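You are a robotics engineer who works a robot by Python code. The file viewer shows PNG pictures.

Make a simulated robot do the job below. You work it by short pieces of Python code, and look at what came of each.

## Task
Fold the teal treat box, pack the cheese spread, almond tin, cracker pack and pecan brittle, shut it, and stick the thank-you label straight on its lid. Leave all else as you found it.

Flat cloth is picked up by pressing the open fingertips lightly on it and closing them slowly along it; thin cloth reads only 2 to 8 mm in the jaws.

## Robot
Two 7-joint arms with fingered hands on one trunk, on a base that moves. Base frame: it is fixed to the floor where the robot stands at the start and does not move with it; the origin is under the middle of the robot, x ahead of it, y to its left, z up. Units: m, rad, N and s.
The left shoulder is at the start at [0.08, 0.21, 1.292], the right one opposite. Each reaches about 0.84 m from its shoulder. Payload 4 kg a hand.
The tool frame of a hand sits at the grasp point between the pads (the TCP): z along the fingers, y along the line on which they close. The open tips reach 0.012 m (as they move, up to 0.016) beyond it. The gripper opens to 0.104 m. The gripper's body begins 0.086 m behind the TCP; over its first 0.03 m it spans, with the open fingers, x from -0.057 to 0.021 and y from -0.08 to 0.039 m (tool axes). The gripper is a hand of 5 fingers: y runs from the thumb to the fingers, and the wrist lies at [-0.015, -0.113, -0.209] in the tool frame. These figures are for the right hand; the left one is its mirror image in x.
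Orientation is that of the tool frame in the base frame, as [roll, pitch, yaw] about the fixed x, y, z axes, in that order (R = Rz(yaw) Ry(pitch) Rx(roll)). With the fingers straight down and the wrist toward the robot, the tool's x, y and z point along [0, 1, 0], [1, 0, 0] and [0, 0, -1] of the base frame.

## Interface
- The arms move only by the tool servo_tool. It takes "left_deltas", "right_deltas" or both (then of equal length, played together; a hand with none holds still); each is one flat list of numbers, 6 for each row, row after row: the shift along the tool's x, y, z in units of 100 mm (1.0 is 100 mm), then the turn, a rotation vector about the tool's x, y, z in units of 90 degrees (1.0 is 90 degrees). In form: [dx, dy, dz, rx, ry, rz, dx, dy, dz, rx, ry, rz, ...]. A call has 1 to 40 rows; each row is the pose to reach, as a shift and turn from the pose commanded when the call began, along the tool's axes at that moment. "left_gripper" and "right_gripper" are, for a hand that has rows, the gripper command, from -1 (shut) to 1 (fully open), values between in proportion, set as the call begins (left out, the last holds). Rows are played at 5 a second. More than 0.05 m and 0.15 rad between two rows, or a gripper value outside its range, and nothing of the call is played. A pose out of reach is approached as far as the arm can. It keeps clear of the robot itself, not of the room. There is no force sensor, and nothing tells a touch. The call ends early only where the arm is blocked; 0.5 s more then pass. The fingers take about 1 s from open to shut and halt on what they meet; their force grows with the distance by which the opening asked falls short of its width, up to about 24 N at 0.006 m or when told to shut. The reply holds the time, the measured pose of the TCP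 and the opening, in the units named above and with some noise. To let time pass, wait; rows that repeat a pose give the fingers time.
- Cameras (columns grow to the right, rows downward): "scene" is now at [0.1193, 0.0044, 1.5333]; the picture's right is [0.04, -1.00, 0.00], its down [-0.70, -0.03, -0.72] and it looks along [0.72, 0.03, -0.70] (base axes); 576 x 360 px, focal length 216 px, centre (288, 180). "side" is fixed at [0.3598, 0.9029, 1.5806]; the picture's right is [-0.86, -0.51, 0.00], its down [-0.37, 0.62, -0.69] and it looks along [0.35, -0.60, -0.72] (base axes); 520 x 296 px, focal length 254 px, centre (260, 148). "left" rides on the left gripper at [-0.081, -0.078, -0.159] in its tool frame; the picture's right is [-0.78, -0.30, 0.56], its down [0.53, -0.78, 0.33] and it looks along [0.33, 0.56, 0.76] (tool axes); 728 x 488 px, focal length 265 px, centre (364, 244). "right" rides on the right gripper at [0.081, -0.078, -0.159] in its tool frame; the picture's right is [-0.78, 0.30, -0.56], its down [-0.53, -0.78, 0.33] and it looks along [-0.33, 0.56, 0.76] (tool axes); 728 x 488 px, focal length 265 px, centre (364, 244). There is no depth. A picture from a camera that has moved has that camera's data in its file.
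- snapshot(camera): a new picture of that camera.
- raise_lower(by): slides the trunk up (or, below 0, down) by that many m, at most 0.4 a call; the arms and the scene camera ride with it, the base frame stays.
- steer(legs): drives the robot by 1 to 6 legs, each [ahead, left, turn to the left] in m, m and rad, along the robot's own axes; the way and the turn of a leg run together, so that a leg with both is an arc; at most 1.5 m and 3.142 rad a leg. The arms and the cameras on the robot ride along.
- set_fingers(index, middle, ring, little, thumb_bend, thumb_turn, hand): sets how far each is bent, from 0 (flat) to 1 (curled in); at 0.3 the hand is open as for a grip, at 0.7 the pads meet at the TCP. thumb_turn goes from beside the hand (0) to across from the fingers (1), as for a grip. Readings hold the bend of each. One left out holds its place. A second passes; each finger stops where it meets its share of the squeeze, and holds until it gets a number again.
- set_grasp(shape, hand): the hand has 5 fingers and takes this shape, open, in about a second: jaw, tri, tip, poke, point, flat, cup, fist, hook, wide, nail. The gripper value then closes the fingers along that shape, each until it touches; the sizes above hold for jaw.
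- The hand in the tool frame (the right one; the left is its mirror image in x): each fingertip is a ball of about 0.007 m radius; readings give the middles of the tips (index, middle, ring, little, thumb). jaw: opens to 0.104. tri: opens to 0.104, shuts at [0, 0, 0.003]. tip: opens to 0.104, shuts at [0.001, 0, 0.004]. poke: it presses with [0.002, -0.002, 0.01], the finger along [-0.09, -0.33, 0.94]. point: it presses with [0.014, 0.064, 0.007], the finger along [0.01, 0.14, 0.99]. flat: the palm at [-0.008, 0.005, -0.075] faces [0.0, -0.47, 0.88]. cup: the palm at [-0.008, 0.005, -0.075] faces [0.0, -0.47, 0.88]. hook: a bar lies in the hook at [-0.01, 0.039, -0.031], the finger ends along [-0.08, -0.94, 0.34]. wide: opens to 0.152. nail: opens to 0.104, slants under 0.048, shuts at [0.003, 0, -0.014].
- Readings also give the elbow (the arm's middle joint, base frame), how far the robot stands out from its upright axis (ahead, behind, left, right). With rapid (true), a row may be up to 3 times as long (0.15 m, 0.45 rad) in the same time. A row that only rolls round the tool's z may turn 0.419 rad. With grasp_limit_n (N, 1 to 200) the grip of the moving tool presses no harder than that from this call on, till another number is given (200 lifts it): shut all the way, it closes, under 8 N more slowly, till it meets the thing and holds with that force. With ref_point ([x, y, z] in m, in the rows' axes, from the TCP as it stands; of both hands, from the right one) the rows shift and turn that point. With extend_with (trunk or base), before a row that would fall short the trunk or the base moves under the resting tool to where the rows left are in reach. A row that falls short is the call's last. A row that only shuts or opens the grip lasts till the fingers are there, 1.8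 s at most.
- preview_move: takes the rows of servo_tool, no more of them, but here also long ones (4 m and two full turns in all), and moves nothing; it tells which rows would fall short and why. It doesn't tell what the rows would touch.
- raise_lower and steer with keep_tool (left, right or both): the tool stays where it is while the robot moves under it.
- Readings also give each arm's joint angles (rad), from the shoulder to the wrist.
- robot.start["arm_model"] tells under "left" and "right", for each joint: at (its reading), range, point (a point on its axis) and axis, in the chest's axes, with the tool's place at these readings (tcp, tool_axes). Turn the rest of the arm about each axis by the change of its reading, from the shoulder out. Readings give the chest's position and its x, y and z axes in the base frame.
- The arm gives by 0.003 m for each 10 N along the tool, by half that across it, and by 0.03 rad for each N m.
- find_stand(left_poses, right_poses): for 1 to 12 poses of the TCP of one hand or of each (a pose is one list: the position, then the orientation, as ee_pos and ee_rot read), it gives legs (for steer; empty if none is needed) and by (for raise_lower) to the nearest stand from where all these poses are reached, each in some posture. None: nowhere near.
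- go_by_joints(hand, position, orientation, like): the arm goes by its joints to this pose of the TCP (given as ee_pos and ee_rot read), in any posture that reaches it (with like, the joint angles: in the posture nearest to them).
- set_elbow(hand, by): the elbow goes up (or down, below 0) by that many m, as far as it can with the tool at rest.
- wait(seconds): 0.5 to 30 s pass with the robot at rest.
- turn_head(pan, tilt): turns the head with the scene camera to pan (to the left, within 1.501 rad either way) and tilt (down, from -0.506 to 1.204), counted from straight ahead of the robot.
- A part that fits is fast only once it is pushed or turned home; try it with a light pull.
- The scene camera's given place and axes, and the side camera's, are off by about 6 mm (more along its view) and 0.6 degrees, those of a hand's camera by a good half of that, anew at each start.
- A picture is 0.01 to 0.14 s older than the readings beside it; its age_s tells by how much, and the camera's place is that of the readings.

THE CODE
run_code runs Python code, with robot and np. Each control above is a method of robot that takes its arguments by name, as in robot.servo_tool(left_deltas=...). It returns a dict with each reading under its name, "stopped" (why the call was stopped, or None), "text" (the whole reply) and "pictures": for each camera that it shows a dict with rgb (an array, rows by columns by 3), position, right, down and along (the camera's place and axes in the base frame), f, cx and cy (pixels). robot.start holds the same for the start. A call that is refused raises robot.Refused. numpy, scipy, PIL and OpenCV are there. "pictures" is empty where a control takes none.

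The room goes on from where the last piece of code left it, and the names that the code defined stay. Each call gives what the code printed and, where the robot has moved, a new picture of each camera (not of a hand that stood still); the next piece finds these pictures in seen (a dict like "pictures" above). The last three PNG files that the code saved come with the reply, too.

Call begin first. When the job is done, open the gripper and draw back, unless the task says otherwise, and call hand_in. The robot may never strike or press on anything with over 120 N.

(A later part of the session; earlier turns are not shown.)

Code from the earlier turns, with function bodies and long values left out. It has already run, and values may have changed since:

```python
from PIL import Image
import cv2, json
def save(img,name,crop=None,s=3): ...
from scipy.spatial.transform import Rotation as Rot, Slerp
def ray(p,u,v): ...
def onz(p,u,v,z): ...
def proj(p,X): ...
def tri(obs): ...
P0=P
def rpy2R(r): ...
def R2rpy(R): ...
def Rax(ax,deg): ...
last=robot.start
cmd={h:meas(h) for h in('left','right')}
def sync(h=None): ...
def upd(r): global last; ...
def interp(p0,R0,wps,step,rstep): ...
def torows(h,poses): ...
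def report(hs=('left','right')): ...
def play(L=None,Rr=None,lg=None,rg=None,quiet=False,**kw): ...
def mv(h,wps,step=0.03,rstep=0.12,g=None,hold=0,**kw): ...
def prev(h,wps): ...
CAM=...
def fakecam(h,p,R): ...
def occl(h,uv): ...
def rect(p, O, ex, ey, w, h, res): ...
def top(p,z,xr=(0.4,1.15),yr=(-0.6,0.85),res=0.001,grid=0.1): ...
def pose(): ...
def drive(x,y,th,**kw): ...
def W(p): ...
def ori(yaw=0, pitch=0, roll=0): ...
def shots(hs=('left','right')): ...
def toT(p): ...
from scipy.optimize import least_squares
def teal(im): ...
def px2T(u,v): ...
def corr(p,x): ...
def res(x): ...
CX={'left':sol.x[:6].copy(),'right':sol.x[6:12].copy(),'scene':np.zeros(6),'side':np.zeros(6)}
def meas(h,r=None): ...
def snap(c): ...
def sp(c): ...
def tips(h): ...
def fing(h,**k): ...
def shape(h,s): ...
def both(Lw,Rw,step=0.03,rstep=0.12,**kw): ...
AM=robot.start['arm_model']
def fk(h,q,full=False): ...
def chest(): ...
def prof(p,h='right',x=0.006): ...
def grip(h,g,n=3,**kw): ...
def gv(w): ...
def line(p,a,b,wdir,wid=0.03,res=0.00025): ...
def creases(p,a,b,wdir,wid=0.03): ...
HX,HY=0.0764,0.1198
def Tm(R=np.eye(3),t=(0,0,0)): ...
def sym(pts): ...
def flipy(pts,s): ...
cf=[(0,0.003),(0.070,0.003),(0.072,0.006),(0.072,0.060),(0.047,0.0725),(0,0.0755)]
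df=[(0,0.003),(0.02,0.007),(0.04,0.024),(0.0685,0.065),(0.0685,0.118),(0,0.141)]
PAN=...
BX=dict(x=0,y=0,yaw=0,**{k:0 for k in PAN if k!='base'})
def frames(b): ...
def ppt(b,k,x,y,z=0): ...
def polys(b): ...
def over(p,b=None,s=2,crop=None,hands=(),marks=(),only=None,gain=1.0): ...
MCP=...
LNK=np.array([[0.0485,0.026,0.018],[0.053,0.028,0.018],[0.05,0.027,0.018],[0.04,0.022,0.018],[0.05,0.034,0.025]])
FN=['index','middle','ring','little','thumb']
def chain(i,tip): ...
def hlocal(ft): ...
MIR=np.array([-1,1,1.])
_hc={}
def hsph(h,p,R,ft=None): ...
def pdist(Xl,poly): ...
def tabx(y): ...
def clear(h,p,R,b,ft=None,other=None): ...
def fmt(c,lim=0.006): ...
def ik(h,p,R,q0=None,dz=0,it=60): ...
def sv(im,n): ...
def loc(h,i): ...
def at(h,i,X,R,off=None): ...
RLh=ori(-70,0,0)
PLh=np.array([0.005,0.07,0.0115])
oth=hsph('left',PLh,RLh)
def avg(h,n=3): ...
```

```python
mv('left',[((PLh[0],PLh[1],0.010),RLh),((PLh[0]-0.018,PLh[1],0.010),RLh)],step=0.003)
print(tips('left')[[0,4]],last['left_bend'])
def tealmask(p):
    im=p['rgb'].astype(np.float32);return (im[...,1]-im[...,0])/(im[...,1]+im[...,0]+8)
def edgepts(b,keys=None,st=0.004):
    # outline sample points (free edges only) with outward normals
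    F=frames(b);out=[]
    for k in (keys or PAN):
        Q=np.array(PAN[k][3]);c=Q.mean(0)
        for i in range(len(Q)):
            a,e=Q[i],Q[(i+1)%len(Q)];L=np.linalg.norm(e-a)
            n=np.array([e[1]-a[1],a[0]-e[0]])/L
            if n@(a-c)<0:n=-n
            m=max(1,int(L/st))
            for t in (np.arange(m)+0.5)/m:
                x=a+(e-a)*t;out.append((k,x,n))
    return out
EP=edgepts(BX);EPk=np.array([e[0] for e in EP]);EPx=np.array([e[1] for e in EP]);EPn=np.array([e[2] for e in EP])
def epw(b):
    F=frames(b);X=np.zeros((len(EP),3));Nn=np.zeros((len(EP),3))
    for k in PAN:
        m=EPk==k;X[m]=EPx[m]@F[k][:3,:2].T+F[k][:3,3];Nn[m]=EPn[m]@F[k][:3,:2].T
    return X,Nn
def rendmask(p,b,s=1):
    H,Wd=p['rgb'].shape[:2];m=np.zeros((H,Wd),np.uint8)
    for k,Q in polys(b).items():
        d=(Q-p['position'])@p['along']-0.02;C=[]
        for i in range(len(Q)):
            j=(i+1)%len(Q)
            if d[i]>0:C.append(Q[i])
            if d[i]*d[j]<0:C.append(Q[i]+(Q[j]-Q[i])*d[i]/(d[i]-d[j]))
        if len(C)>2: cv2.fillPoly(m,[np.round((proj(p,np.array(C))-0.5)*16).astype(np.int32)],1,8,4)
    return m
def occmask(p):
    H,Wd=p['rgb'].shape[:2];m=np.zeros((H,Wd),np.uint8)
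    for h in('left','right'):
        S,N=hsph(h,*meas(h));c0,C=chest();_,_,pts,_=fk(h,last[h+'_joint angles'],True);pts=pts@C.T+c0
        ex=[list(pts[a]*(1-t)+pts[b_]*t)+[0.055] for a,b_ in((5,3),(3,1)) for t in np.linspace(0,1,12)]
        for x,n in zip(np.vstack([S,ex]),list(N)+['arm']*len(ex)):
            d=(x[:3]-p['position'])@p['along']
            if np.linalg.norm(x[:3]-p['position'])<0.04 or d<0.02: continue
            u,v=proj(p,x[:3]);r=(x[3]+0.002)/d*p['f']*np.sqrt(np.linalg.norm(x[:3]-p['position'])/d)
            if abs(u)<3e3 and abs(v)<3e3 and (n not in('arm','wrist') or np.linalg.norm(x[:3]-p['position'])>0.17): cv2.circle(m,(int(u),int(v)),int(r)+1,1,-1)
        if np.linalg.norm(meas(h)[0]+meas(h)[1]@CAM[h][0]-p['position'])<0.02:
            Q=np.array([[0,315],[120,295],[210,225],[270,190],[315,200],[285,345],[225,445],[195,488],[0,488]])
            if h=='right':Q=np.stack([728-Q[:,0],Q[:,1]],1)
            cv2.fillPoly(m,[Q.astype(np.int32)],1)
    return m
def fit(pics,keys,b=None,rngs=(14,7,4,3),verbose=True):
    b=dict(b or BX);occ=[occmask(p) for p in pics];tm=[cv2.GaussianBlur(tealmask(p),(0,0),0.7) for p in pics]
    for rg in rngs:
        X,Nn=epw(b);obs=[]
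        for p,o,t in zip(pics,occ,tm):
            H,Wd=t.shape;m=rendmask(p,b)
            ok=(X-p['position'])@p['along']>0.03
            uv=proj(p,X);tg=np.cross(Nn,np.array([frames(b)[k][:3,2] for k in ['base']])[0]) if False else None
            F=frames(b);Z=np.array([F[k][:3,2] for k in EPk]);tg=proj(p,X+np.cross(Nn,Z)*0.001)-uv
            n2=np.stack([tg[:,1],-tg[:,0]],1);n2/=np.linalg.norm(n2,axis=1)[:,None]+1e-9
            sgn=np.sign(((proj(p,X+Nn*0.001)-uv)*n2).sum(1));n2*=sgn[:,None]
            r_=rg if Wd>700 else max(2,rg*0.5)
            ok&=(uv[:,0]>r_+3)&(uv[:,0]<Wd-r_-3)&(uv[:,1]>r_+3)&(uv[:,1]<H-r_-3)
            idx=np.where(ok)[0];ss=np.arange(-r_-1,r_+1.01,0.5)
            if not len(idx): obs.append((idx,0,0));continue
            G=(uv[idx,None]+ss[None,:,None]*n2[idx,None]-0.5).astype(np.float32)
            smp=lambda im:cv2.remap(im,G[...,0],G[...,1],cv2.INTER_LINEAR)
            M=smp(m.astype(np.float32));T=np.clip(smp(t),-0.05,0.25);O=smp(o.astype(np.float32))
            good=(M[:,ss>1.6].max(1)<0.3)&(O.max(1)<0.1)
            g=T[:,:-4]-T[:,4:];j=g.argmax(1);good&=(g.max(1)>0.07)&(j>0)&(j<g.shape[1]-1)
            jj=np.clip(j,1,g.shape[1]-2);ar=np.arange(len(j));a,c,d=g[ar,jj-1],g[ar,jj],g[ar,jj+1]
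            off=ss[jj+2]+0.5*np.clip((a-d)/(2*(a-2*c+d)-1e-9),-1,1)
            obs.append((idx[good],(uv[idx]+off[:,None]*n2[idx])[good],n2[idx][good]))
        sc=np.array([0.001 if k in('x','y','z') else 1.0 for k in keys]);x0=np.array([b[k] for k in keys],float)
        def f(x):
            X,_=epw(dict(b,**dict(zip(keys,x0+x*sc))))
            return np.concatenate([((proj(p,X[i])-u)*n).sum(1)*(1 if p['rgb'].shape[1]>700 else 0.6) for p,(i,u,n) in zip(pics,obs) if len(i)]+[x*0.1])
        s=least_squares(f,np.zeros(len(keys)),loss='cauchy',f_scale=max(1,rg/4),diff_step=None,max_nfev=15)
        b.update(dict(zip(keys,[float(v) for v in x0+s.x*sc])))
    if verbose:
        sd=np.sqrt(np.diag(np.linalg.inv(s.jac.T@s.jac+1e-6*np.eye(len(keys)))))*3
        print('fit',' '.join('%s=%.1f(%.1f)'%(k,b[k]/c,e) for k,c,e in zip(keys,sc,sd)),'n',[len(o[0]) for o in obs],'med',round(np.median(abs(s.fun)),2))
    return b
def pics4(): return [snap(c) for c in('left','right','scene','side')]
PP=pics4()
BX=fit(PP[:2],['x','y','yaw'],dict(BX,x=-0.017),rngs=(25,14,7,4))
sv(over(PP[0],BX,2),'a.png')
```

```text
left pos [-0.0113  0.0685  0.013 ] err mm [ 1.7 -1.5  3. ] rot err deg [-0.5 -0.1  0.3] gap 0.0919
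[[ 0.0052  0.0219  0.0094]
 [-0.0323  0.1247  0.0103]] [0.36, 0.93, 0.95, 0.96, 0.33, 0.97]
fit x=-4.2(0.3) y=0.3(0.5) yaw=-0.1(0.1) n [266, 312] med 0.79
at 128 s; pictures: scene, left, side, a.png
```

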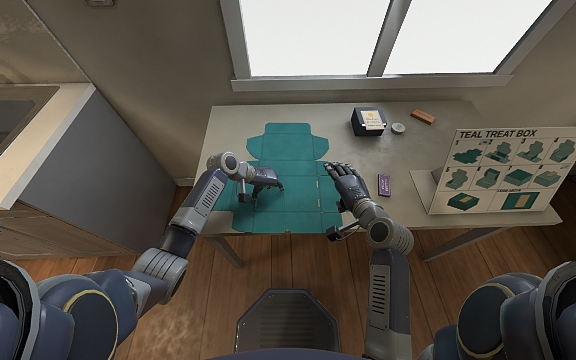

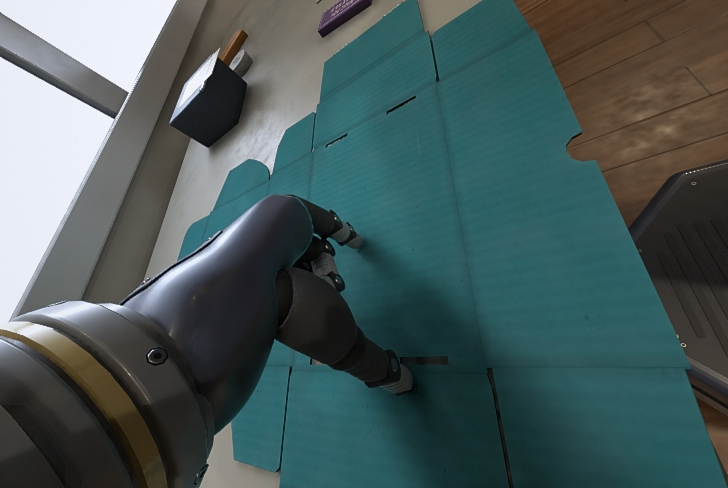

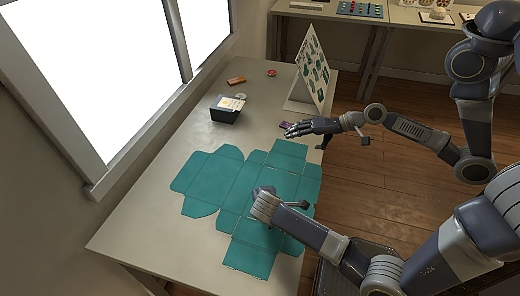

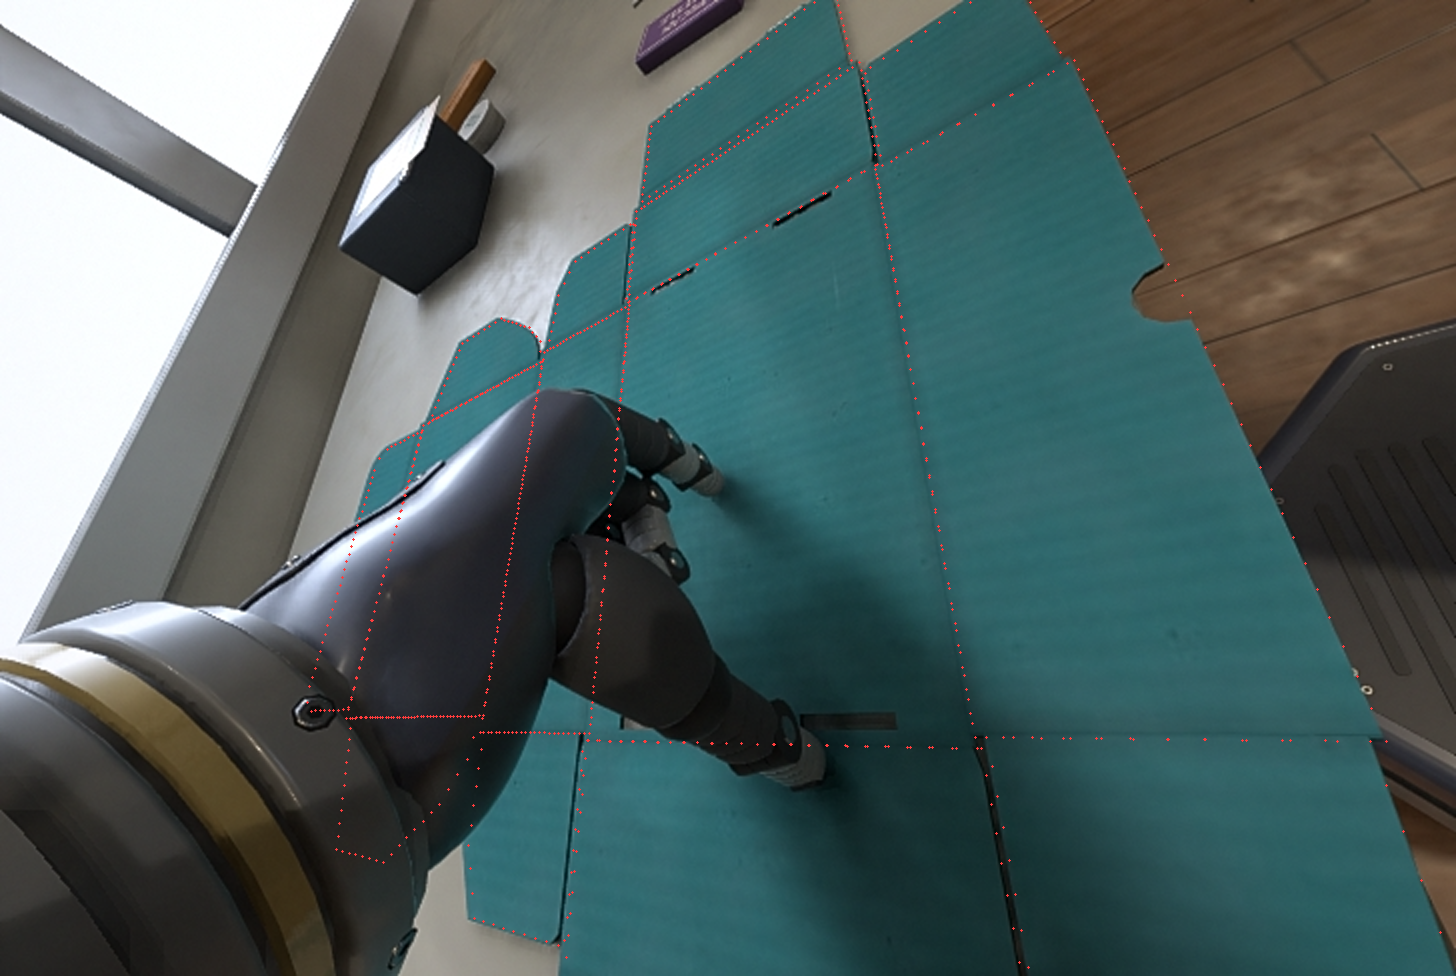

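```python
mv('left',[((PLh[0]-0.018,PLh[1],0.02),RLh),((0.005,0.06,0.02),RLh),((0.005,0.06,0.0105),RLh)],step=0.005)
R1=ori(10,32,0);yy=-0.09
mv('right',[at('right',4,(-0.19,yy,0.05),R1),at('right',4,(-0.19,yy,-0.014),R1)],step=0.015)
print(fmt(clear('right',*at('right',4,(-0.155,yy,-0.014),R1),BX,other=hsph('left',*meas('left'))),0.012))
mv('right',[at('right',4,(-0.1555,yy,-0.014),R1)],step=0.008)
print(tips('right')[4])
def arcF(a,r=0.064,y=yy): return ppt(dict(BX,F=a),'F',r,-y,-0.009)
mv('right',[at('right',4,(-0.155,yy,0.008),R1)]+[at('right',4,arcF(a),R1) for a in(25,35,45)],step=0.005)
PP=pics4()
b=fit(PP[:2],['x','y','yaw','F','FL','FR'],dict(BX,F=45),rngs=(25,14,7,4))
sv(np.vstack([over(PP[0],b,1),over(PP[1],b,1)]),'a.png')
```

```text
left pos [0.0053 0.0589 0.0111] err mm [ 0.3 -1.1  0.6] rot err deg [-0.1  0.3  0.1] gap 0.094
right pos [-0.1556 -0.0861 -0.0081] err mm [ 1.2 -2.6  0.3] rot err deg [ 0.1 -0.2  0. ] gap 0.1026
table/thumb3:3 F/thumb3:6
right pos [-0.1211 -0.0842 -0.0076] err mm [ 1.1 -0.7  0.8] rot err deg [ 0.1  0.  -0. ] gap 0.1027
[-0.1544 -0.0906 -0.0132]
right pos [-0.1    -0.0829  0.0444] err mm [-0.9  0.1 -1.1] rot err deg [ 0.  -0.2  0.1] gap 0.1034
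fit x=9.5(1.2) y=-8.6(1.7) yaw=2.2(0.3) F=25.2(8.4) FL=0.0(30.0) FR=6.1(3.3) n [119, 164] med 0.81
at 140 s; pictures: scene, right, left, side, a.png
```

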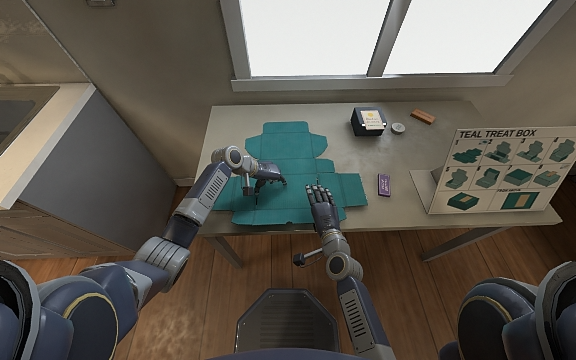

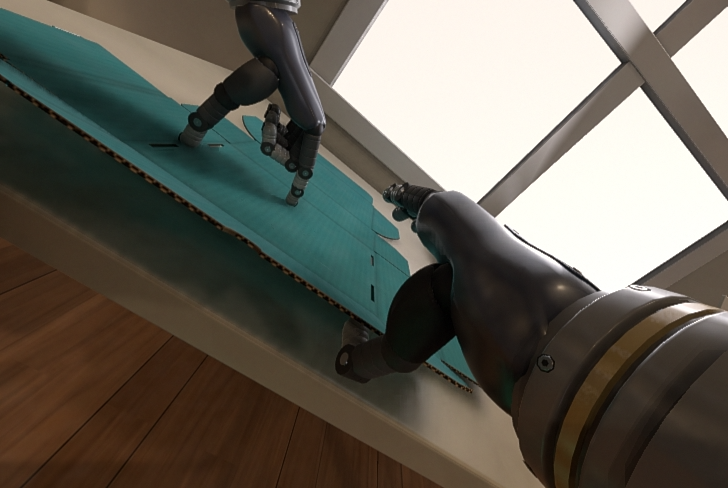

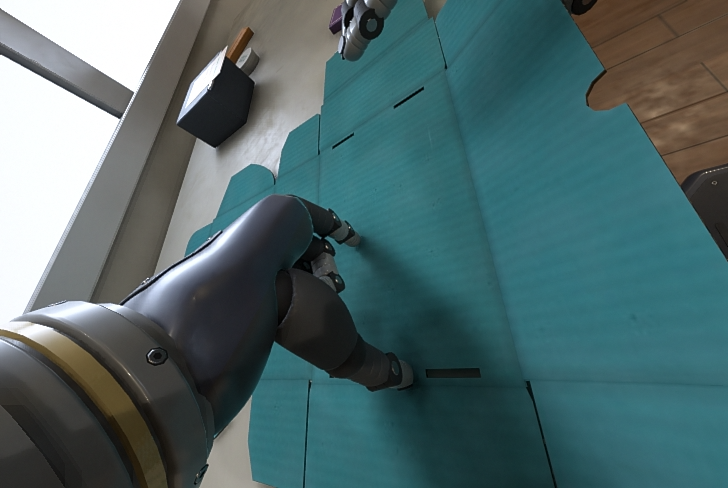

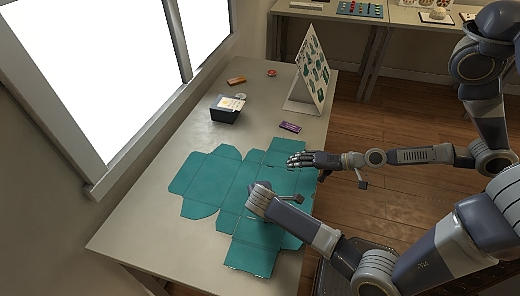

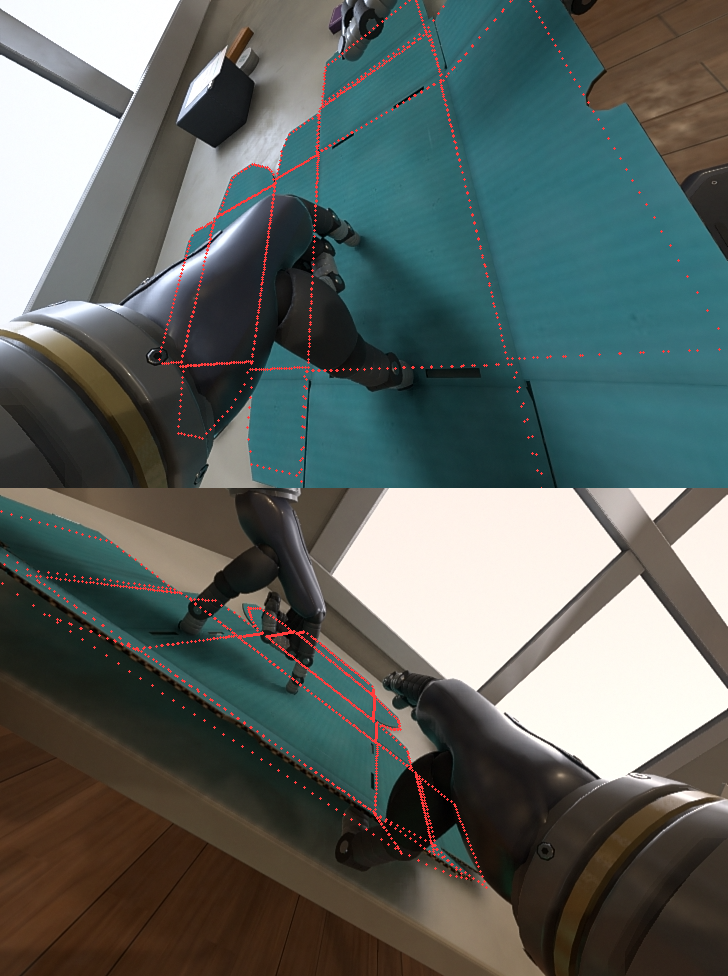

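```python
def fitcam(p,b,name):
    # refine a fixed camera's offset from the outline
    pass
b0=dict(BX,F=35,x=0.003,y=-0.002,yaw=2,z=0,tilt=0,roll=0)
b=fit(PP,['x','y','yaw','F'],b0,rngs=(14,7,4))
b2=fit(PP,['x','y','yaw','F','z','tilt','roll','B','EL','ER'],b,rngs=(14,7,4))
sv(np.vstack([over(PP[0],b2,1),over(PP[1],b2,1)]),'a.png')
sv(over(PP[3],b2,5,(160,125,340,290)),'b.png')
sv(over(PP[2],b2,5,(190,110,390,250)),'c.png')
```

```text
fit x=7.0(1.2) y=-6.3(1.4) yaw=2.4(0.3) F=19.0(3.3) n [103, 172, 337, 196] med 0.58
fit x=-1.7(1.3) y=-2.3(1.4) yaw=2.6(0.3) F=20.2(3.9) z=8.6(2.0) tilt=3.0(1.2) roll=-0.6(0.2) B=3.0(1.2) EL=0.9(0.8) ER=0.0(0.7) n [118, 192, 342, 353] med 0.32
at 140 s; pictures: a.png, b.png, c.png
```

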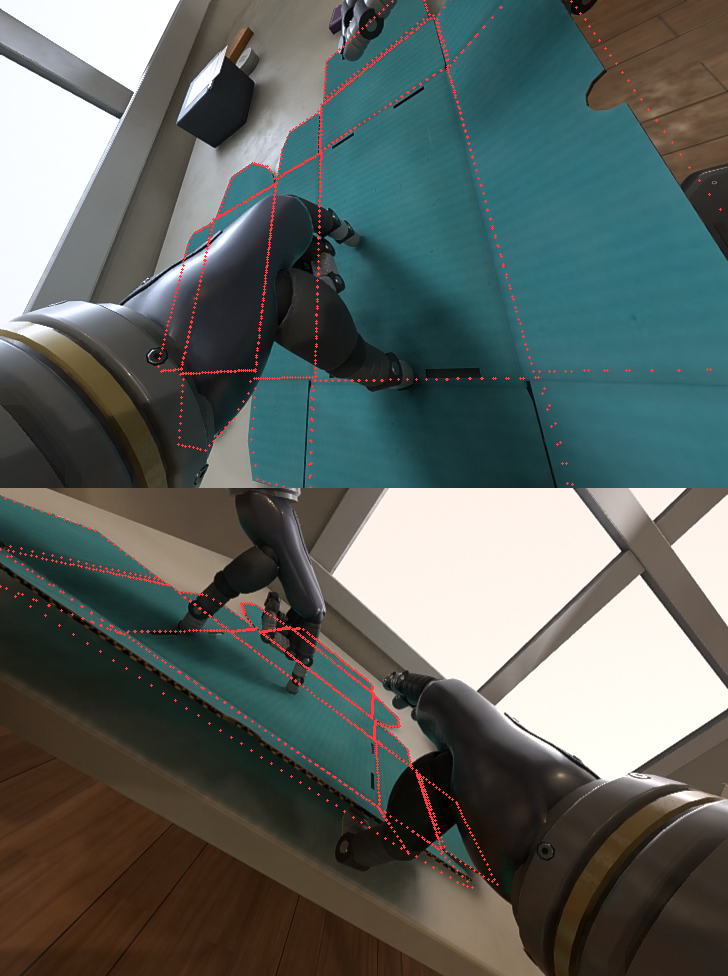

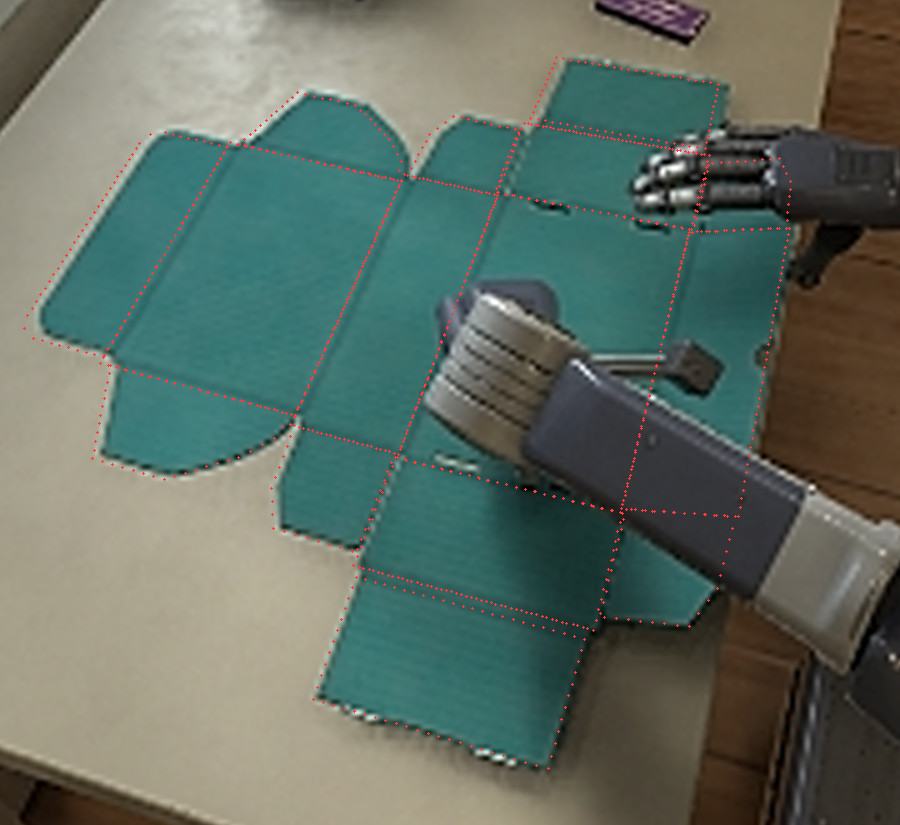

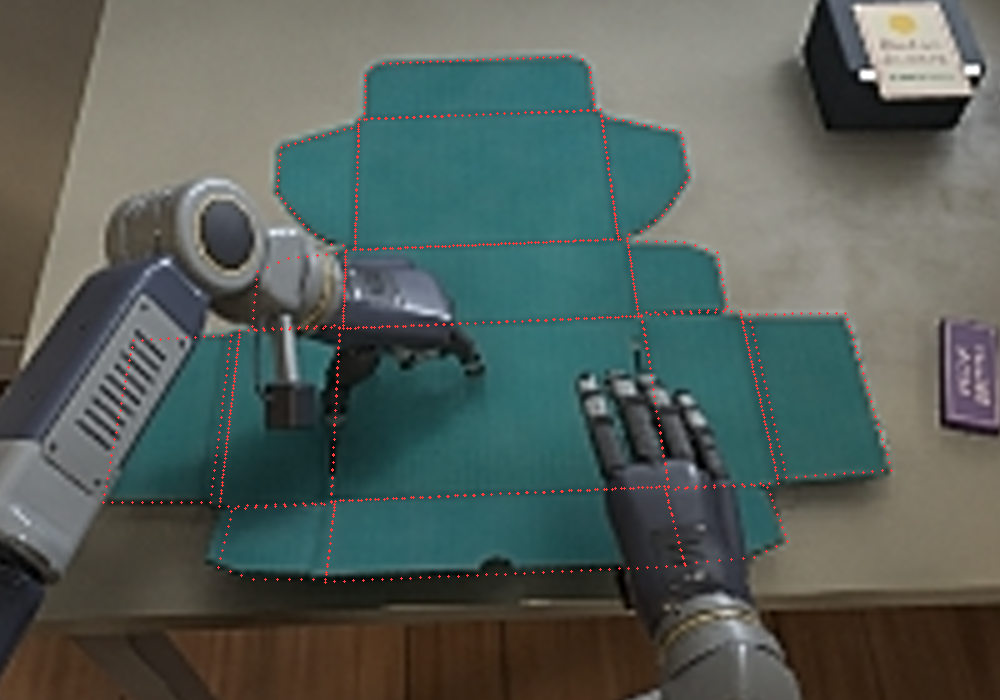

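```python
print(tips('left')[[0,4]],last['left_bend'],last['left_fingertips']);report()
Ps=toT(P0['side'])
obsS=[((276,138.5),(0.0704,-0.2805)),((307.5,145.5),(-0.0703,-0.2806)),((221.5,263.3),(0.0698,0.2807)),((266.3,279.5),(-0.071,0.281)),((180.4,213.2),(0.273,0.178)),((224.5,143),(0.2726,-0.1772))]
flat=dict(BX,x=0,y=0,yaw=0)
def camfit(p,b,x0=np.zeros(6)):
    X,Nn=epw(b);t=cv2.GaussianBlur(tealmask(p),(0,0),0.7);x=x0.copy()
    for rg in(5,3,2):
        q=corr(p,x);uv=proj(q,X);tg=proj(q,X+np.cross(Nn,[0,0,1])*0.001)-uv;n2=np.stack([tg[:,1],-tg[:,0]],1);n2/=np.linalg.norm(n2,axis=1)[:,None]
        n2*=np.sign(((proj(q,X+Nn*0.001)-uv)*n2).sum(1))[:,None]
        ss=np.arange(-rg-1,rg+1.01,0.5);G=(uv[:,None]+ss[None,:,None]*n2[:,None]-0.5).astype(np.float32)
        smp=lambda im:cv2.remap(im,G[...,0],G[...,1],cv2.INTER_LINEAR)
        M=smp(rendmask(q,b).astype(np.float32));T=np.clip(smp(t),-0.03,0.5);g=T[:,:-4]-T[:,4:];j=np.clip(g.argmax(1),1,g.shape[1]-2);ar=np.arange(len(j))
        good=(M[:,ss>1.6].max(1)<0.3)&(g.max(1)>0.1)
        a,c,d=g[ar,j-1],g[ar,j],g[ar,j+1];off=ss[j+2]+0.5*np.clip((a-d)/(2*(a-2*c+d)-1e-9),-1,1);U=uv+off[:,None]*n2
        f=lambda x:np.concatenate([((proj(corr(p,x),X[good])-U[good])*n2[good]).sum(1),x/np.array([.006]*3+[.01]*3)])
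        s=least_squares(f,x,loss='soft_l1',x_scale=0.001);x=s.x
    print(x,good.sum(),np.median(abs(s.fun)));return x
CX['side']=camfit(Ps,flat)
sv(over(corr(Ps,CX['side']),flat,5,(160,125,340,290)),'a.png')
```

```text
[[ 0.0268  0.0113  0.0127]
 [-0.0128  0.114   0.0139]] [0.35, 0.93, 0.95, 0.96, 0.36, 0.97] [[-0.0003, 0.0521, 0.0038], [0.0098, -0.0047, -0.0469], [0.0247, -0.0073, -0.0543], [0.0379, -0.009, -0.0611], [-0.0011, -0.058, 0.0021]]
left pos [0.0087 0.0602 0.0163] err mm [3.7 0.2 5.8] rot err deg [-0.1 -0.4  0.7] gap 0.0876
right pos [-0.1    -0.0829  0.0444] err mm [-0.9  0.1 -1.1] rot err deg [ 0.  -0.2  0.1] gap 0.1034
[-0.0006 -0.0069 -0.0025 -0.0068 -0.0074 -0.0001] 509 0.13565293438574696
at 140 s; pictures: a.png
```

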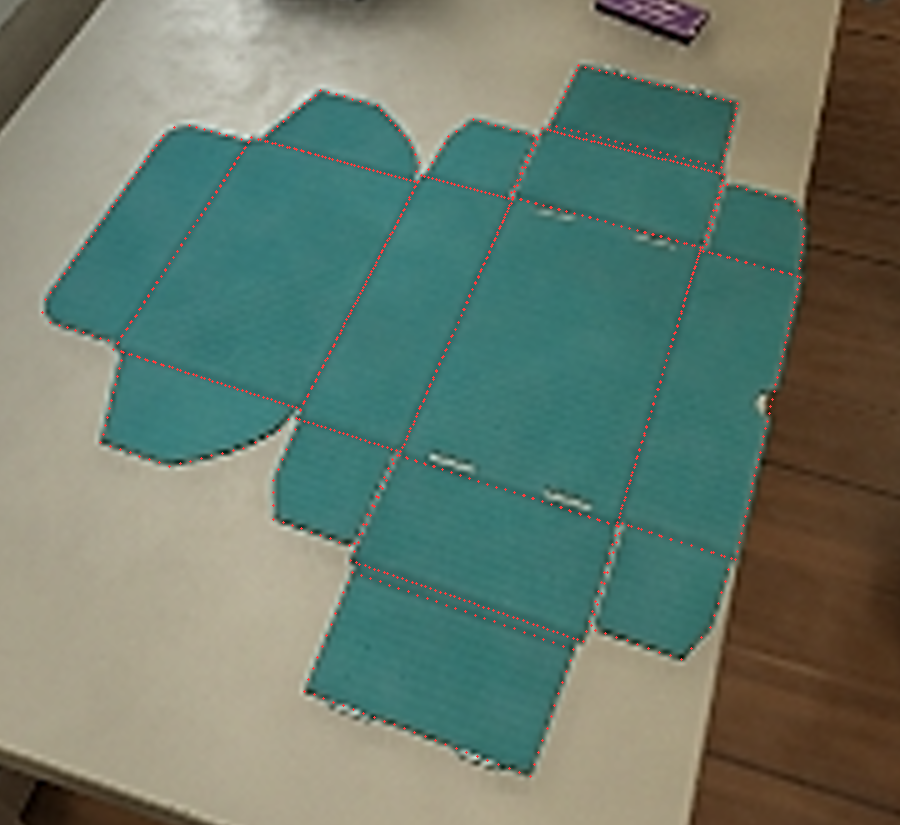

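```python
mv('right',[at('right',4,(-0.165,yy,0.012),R1),at('right',4,(-0.185,yy,0.012),R1)],step=0.005)
mv('left',[((0.005,0.06,0.04),RLh)],step=0.005)
PP=pics4()
b=fit(PP,['x','y','yaw','F'],dict(BX,F=10,x=0.0,y=-0.002,yaw=2.5),rngs=(25,14,7,4))
sv(np.vstack([over(PP[0],b,1),over(PP[1],b,1)]),'a.png')
print(last['left_finger_gap'],last['left_fingertips'])
```

```text
right pos [-0.1496 -0.0848  0.0182] err mm [ 0.5 -0.1 -0.2] rot err deg [ 0.  -0.1 -0.1] gap 0.1022
left pos [0.0056 0.0595 0.0403] err mm [ 0.6 -0.5  0.3] rot err deg [0.  0.  0.2] gap 0.098
fit x=0.0(0.2) y=0.1(0.9) yaw=1.3(0.1) F=10.1(0.2) n [212, 266, 316, 423] med 0.25
0.098 [[-0.0001, 0.0582, 0.0018], [0.0098, -0.0047, -0.0469], [0.0247, -0.0073, -0.0543], [0.0379, -0.009, -0.0611], [-0.0006, -0.0598, 0.0007]]
at 147 s; pictures: scene, right, left, side, a.png
```

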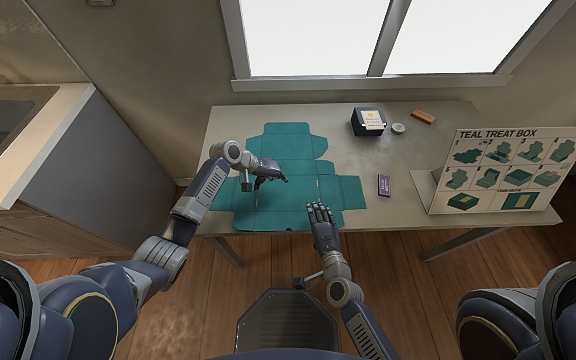

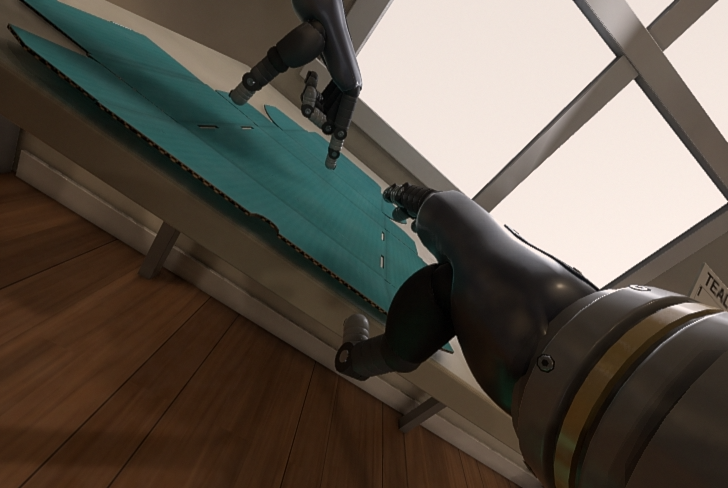

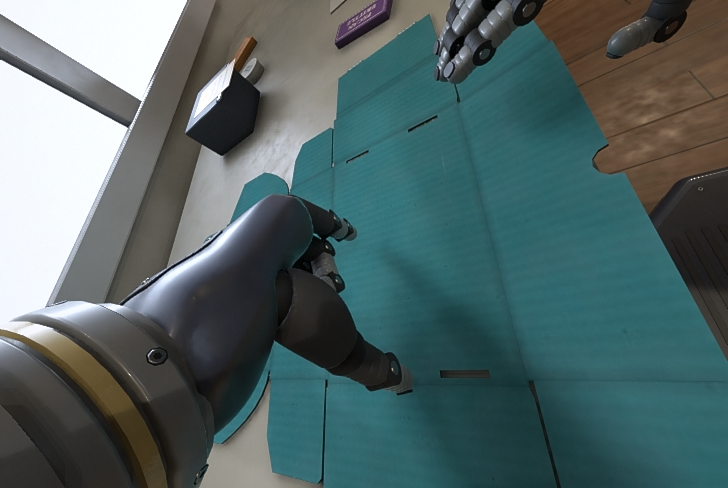

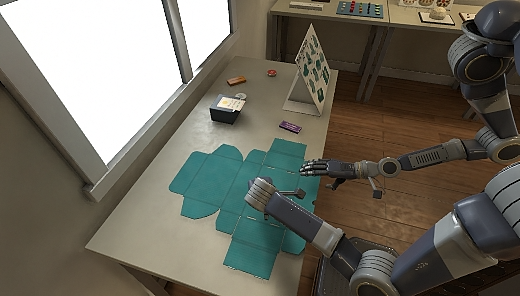

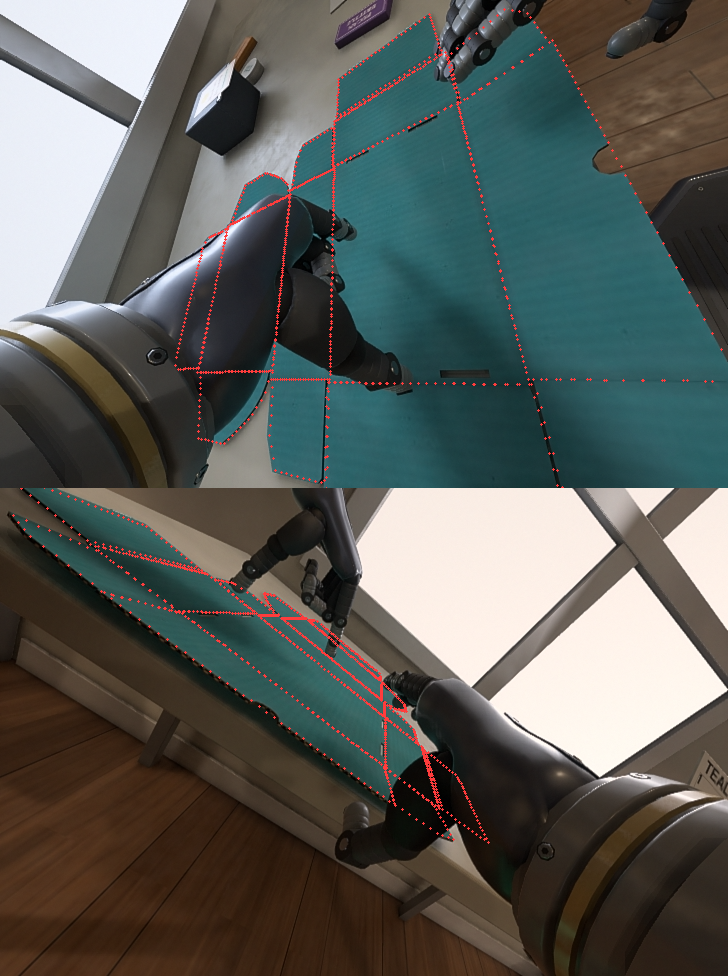

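```python
BX=b
RLh=ori(-85,0,0);PLh=np.array([-0.038,0.05,0.0095])
yy=-0.075;R1=ori(0,30,0)
oth=hsph('left',PLh,RLh)
print(ik('left',PLh,RLh)[1:])
for a in [10,45,70,90,100]:
    p,R=at('right',4,arcF(a,y=yy),R1);bb=dict(BX,F=a)
    print(a,np.round(ik('right',p,R)[1:],3),fmt(clear('right',p,R,bb,other=oth)),'| L',fmt(clear('left',PLh,RLh,bb),0.002))
```

```text
(np.float64(9.540311985980129e-07), np.float64(0.7705149079046254))
10 [0.   0.58] table/thumb3:-6 F/thumb3:0 | L base/index3:-2 base/thumb3:-1 table/index3:0 table/thumb3:1
45 [0.    0.483] F/thumb3:0 | L base/index3:-2 base/thumb3:-1 table/index3:0 table/thumb3:1
70 [0.    0.462] F/thumb3:0 | L base/index3:-2 base/thumb3:-1 table/index3:0 table/thumb3:1
90 [0.    0.476] F/thumb3:0 | L base/index3:-2 base/thumb3:-1 table/index3:0 table/thumb3:1
100 [0.   0.49] F/thumb3:0 | L base/index3:-2 base/thumb3:-1 table/index3:0 table/thumb3:1
at 147 s; pictures: none, as the robot has not moved
```

```python
mv('left',[(PLh+[0,0,0.02],RLh)],step=0.02);mv('left',[(PLh,RLh)],step=0.005)
mv('right',[at('right',4,(-0.185,yy,0.0),R1),at('right',4,(-0.157,yy,0.0),R1),at('right',4,(-0.155,yy,0.012),R1)]+[at('right',4,arcF(a,y=yy),R1) for a in range(25,96,10)],step=0.005)
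report(['left'])
PP=pics4()
b=fit(PP,['x','y','yaw','F','z','tilt','B'],dict(BX,F=90,z=0,tilt=0),rngs=(25,14,7,4))
sv(np.vstack([over(PP[0],b,1),over(PP[1],b,1)]),'a.png')
```

```text
left pos [-0.0381  0.0483  0.0315] err mm [-0.1 -1.7  2. ] rot err deg [-0.1 -0.2  0.3] gap 0.098
left pos [-0.0368  0.0495  0.0109] err mm [ 1.2 -0.5  1.4] rot err deg [-0.1 -0.2  0.3] gap 0.098
right pos [-0.0428 -0.0779  0.0706] err mm [ 0.5 -0.2  1. ] rot err deg [ 0.1 -0.2  0.2] gap 0.1037
left pos [-0.0348  0.0481  0.0131] err mm [ 3.2 -1.9  3.6] rot err deg [-0.8 -0.4  0.5] gap 0.0901
fit x=13.2(0.4) y=5.9(0.9) yaw=8.2(0.1) F=75.8(0.8) z=2.0(0.6) tilt=-0.3(0.4) B=-0.4(0.6) n [266, 245, 366, 386] med 0.27
at 160 s; pictures: scene, right, left, side, a.png
```

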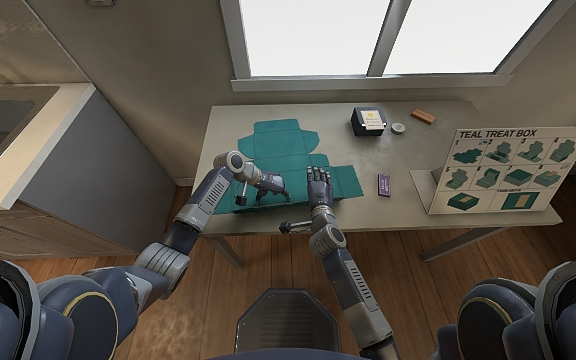

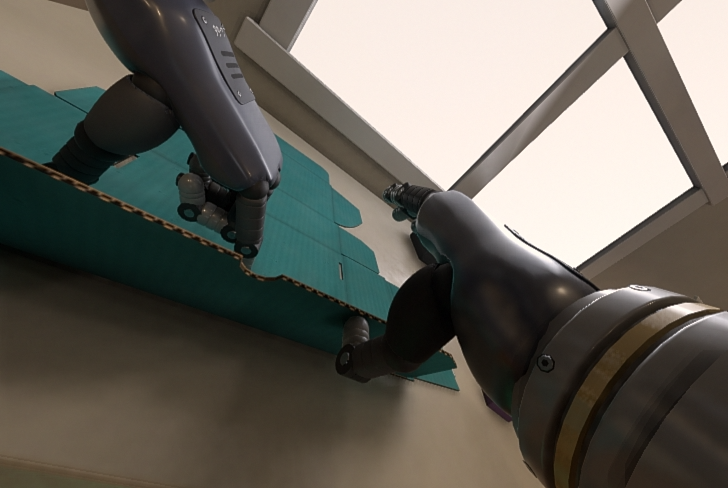

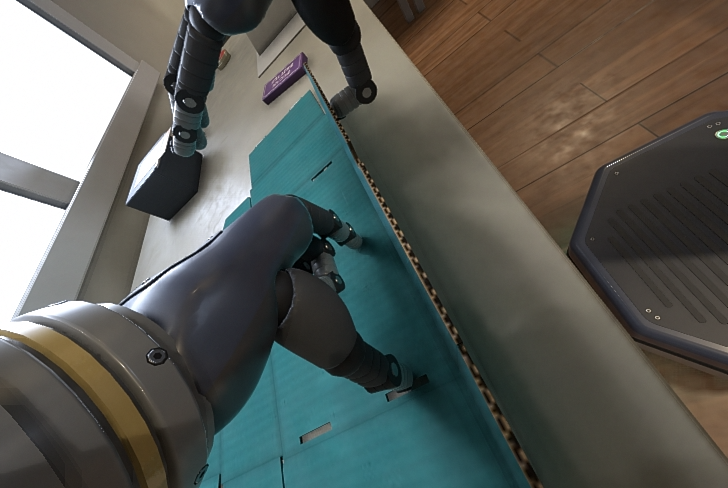

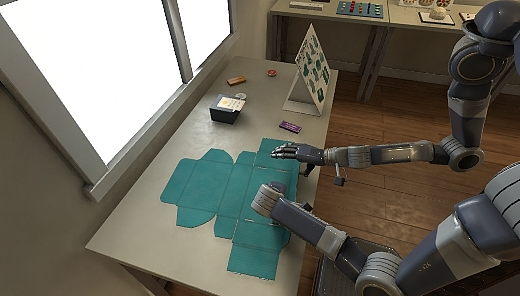

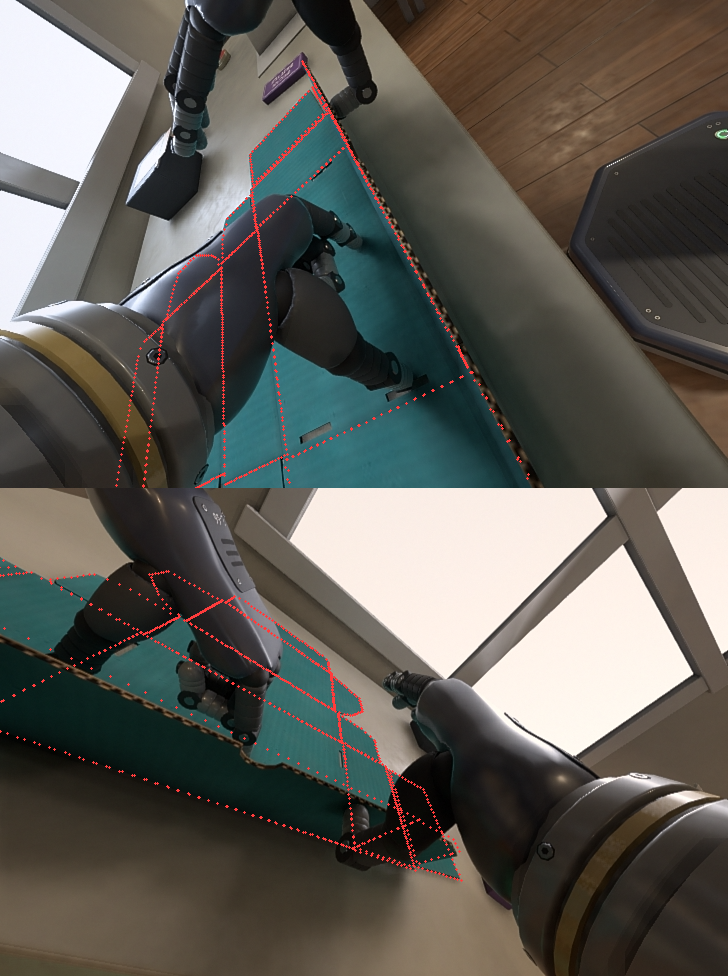

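```python
BX=dict(b,z=0,tilt=0,B=0)
p,R=cmd['right']
mv('right',[(p+[-0.05,0,0.0],R),(p+[-0.07,0,0.06],R)],step=0.008)
p,R=cmd['left'];mv('left',[(p+[0,0,0.03],R),(p+[0.05,0,0.03],R)],step=0.01)
shape('right','point');upd(robot.wait(seconds=2))
PP=pics4()
BX=fit(PP,['x','y','yaw','F'],dict(BX,F=55),rngs=(25,14,7,4))
sv(np.vstack([over(PP[0],BX,1),over(PP[1],BX,1)]),'a.png')
```

```text
right pos [-0.1121 -0.0783  0.1301] err mm [ 1.3 -0.7  0.5] rot err deg [0.1 0.1 0.2] gap 0.1025
left pos [0.0115 0.0479 0.0408] err mm [-0.5 -2.1  1.3] rot err deg [-0.1  0.   0.4] gap 0.0948
fit x=17.1(0.3) y=5.7(0.8) yaw=8.3(0.1) F=48.3(0.5) n [168, 398, 290, 418] med 0.24
at 171 s; pictures: scene, right, left, side, a.png
```

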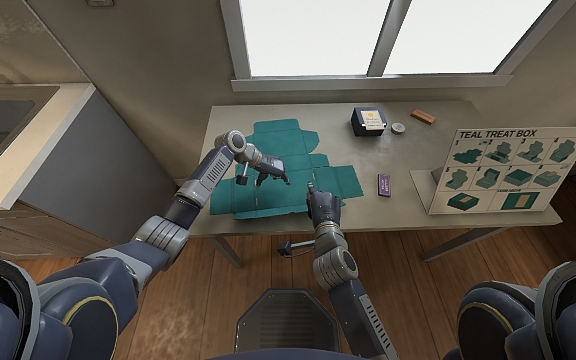

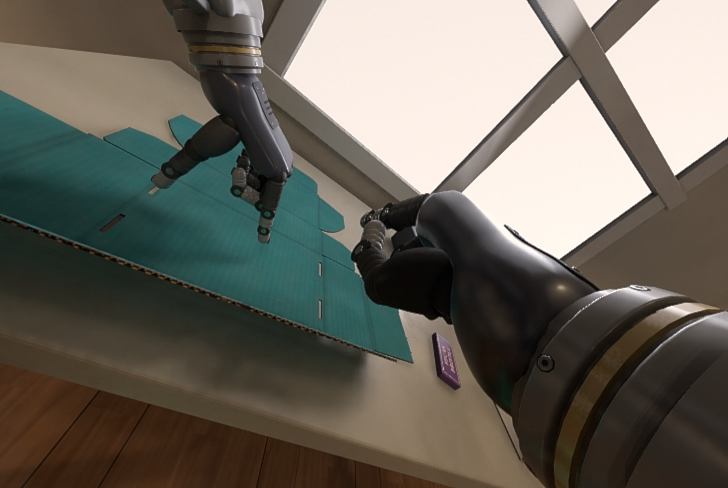

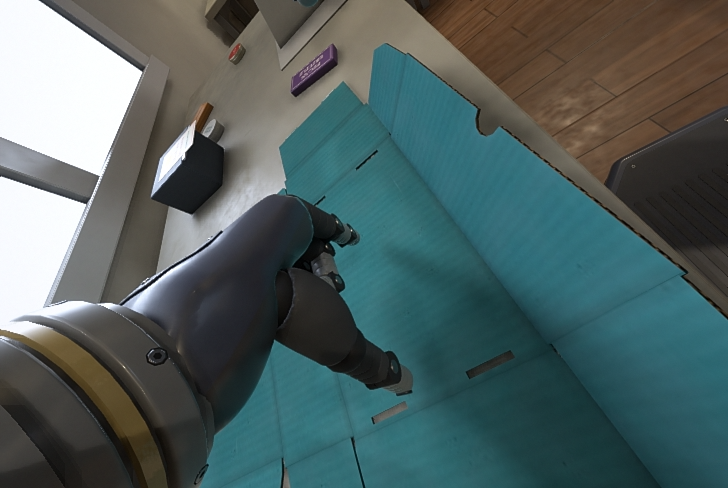

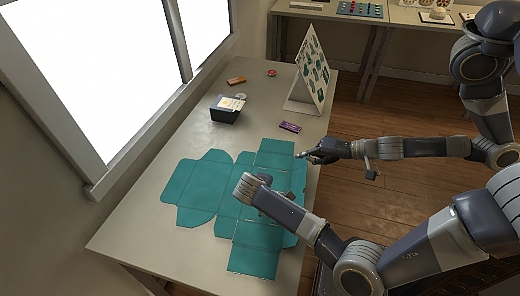

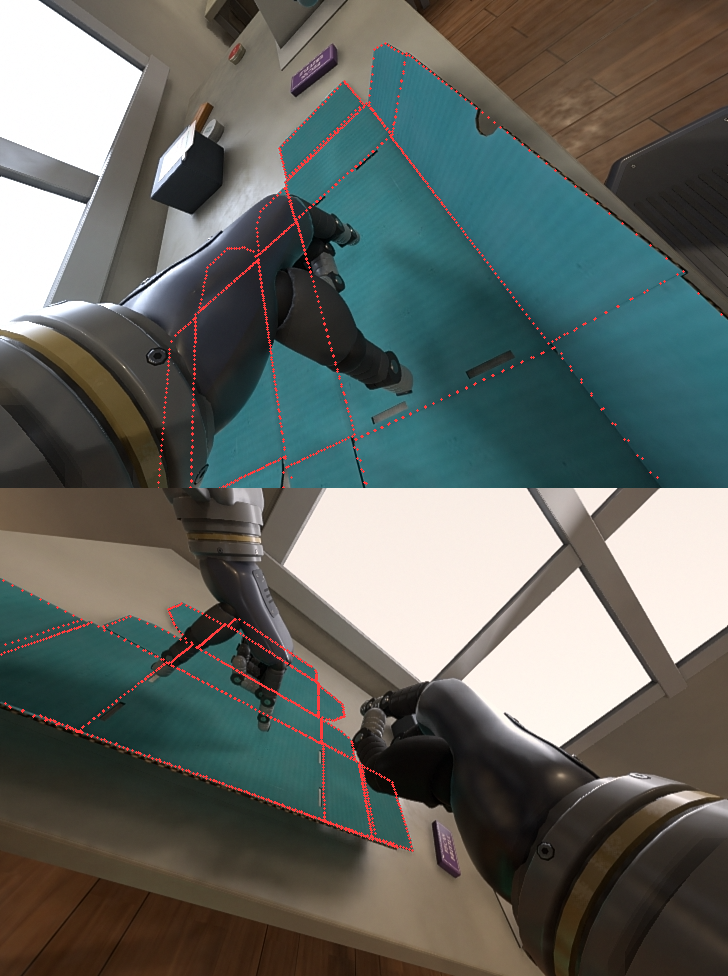

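```python
def Bp(p,b=None):
    b=b or BX; return Rax([0,0,1],b['yaw'])@np.array(p,float)+[b['x'],b['y'],0]
def Bo(yaw=0,pitch=0,roll=0,b=None):
    b=b or BX; return Rax([0,0,1],b['yaw'])@ori(yaw,pitch,roll)
def toB(X,b=None):
    b=b or BX; return (np.array(X)-[b['x'],b['y'],0])@Rax([0,0,1],b['yaw'])
bias={'left':np.zeros(3),'right':np.zeros(3)}
def approach(h,p,R,d=(0,0,1),dist=(0.016,0.012,0.009,0.006)):
    # come toward pose p along -d, estimating the free-air position error
    E=[]
    for k,s in enumerate(dist):
        mv(h,[(np.array(p)+np.array(d)*s,R)],step=0.015,quiet=True,hold=1);E.append(meas(h)[0]-cmd[h][0])
    e=np.mean(E,0);print(h,'bias mm',(e*1000).round(1),'sd',(np.std(E,0)*1000).round(1))
    cmd[h]=(cmd[h][0]+e,cmd[h][1])
def check(h,poses,bs,other=None,lim=0.004,ft=None,dz=0):
    q=None
    for (p,R),b in zip(poses,bs):
        q,e,m=ik(h,p,R,q,dz)
        print(' ',toB(p).round(3),'ik %.3f/%.2f'%(e,m),fmt(clear(h,p,R,b,ft=ft,other=other),lim))
RLh=Bo(-88,0,0);PLh=Bp((0.005,0.0,0.0115))
oth=hsph('left',PLh,RLh);print(ik('left',PLh,RLh)[1:],fmt(clear('left',PLh,RLh,dict(BX,F=122)),0.012))
R1=Bo(0,45,0)
As=[45,70,90,105,120]
check('right',[at('right',0,ppt(dict(BX,F=a),'F',0.066,0.025,-0.0085),R1) for a in As],[dict(BX,F=a) for a in As],oth)
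```

```text
(np.float64(1.4740862487208823e-06), np.float64(0.8124851340840783)) base/index3:-2 table/index3:0 base/thumb3:1 table/thumb3:3
  [-0.173 -0.038  0.002] ik 0.000/0.32 F/index3:0
  [-0.151 -0.038  0.021] ik 0.000/0.30 F/index3:0
  [-0.128 -0.038  0.028] ik 0.000/0.33 F/index3:0
  [-0.111 -0.038  0.027] ik 0.000/0.36 F/index3:0
  [-0.094 -0.038  0.023] ik 0.000/0.38 F/index3:0 other index1/index3:38
at 171 s; pictures: none, as the robot has not moved
```

```python
grip('left',1.0,4);print(last['left_fingertips'],last['left_finger_gap'])
mv('left',[(PLh+[0,0,0.03],RLh)],quiet=True)
approach('left',PLh,RLh)
mv('left',[(PLh-[0,0,0.0045],RLh)],step=0.004)
def pF(a,r=0.066,y=0.025,d=-0.0085): return ppt(dict(BX,F=a),'F',r,y,d)
p0=at('right',0,pF(45)+[-0.03,0,0.0],R1)
mv('right',[(p0[0]+[0,0,0.07],R1),p0],step=0.015)
mv('right',[at('right',0,pF(a),R1) for a in list(range(45,116,10))+[116]],step=0.005)
report(['left'])
PP=pics4()
b=fit(PP,['x','y','yaw','F'],dict(BX,F=112),rngs=(25,14,7,4))
sv(np.vstack([over(PP[0],b,1),over(PP[1],b,1)]),'a.png')
```

```text
[[0.0002, 0.0537, 0.0041], [0.0098, -0.0047, -0.0469], [0.0247, -0.0073, -0.0543], [0.0379, -0.009, -0.0611], [-0.0001, -0.0604, 0.001]] 0.0948
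left bias mm [ 0.8 -0.5  0.5] sd [0.1 0.6 0.6]
left pos [0.0234 0.0056 0.0103] err mm [ 1.3 -0.8  3.3] rot err deg [-0.2  0.1  0. ] gap 0.0963
right pos [-0.178  -0.058  -0.0032] err mm [ 0.9 -0.3 -0.5] rot err deg [-0.2 -0.2  0.1] gap 0.0004
right pos [-0.0753 -0.0478  0.0205] err mm [ 0.4 -0.8  0.8] rot err deg [-0.1 -0.7  0.2] gap 0.0961
left pos [0.0245 0.0039 0.0115] err mm [ 2.4 -2.5  4.5] rot err deg [ 0.4 -0.2 -0.3] gap 0.0942
fit x=21.1(0.2) y=3.7(0.5) yaw=10.6(0.1) F=109.1(0.6) n [200, 159, 365, 463] med 0.25
at 187 s; pictures: scene, right, left, side, a.png
```

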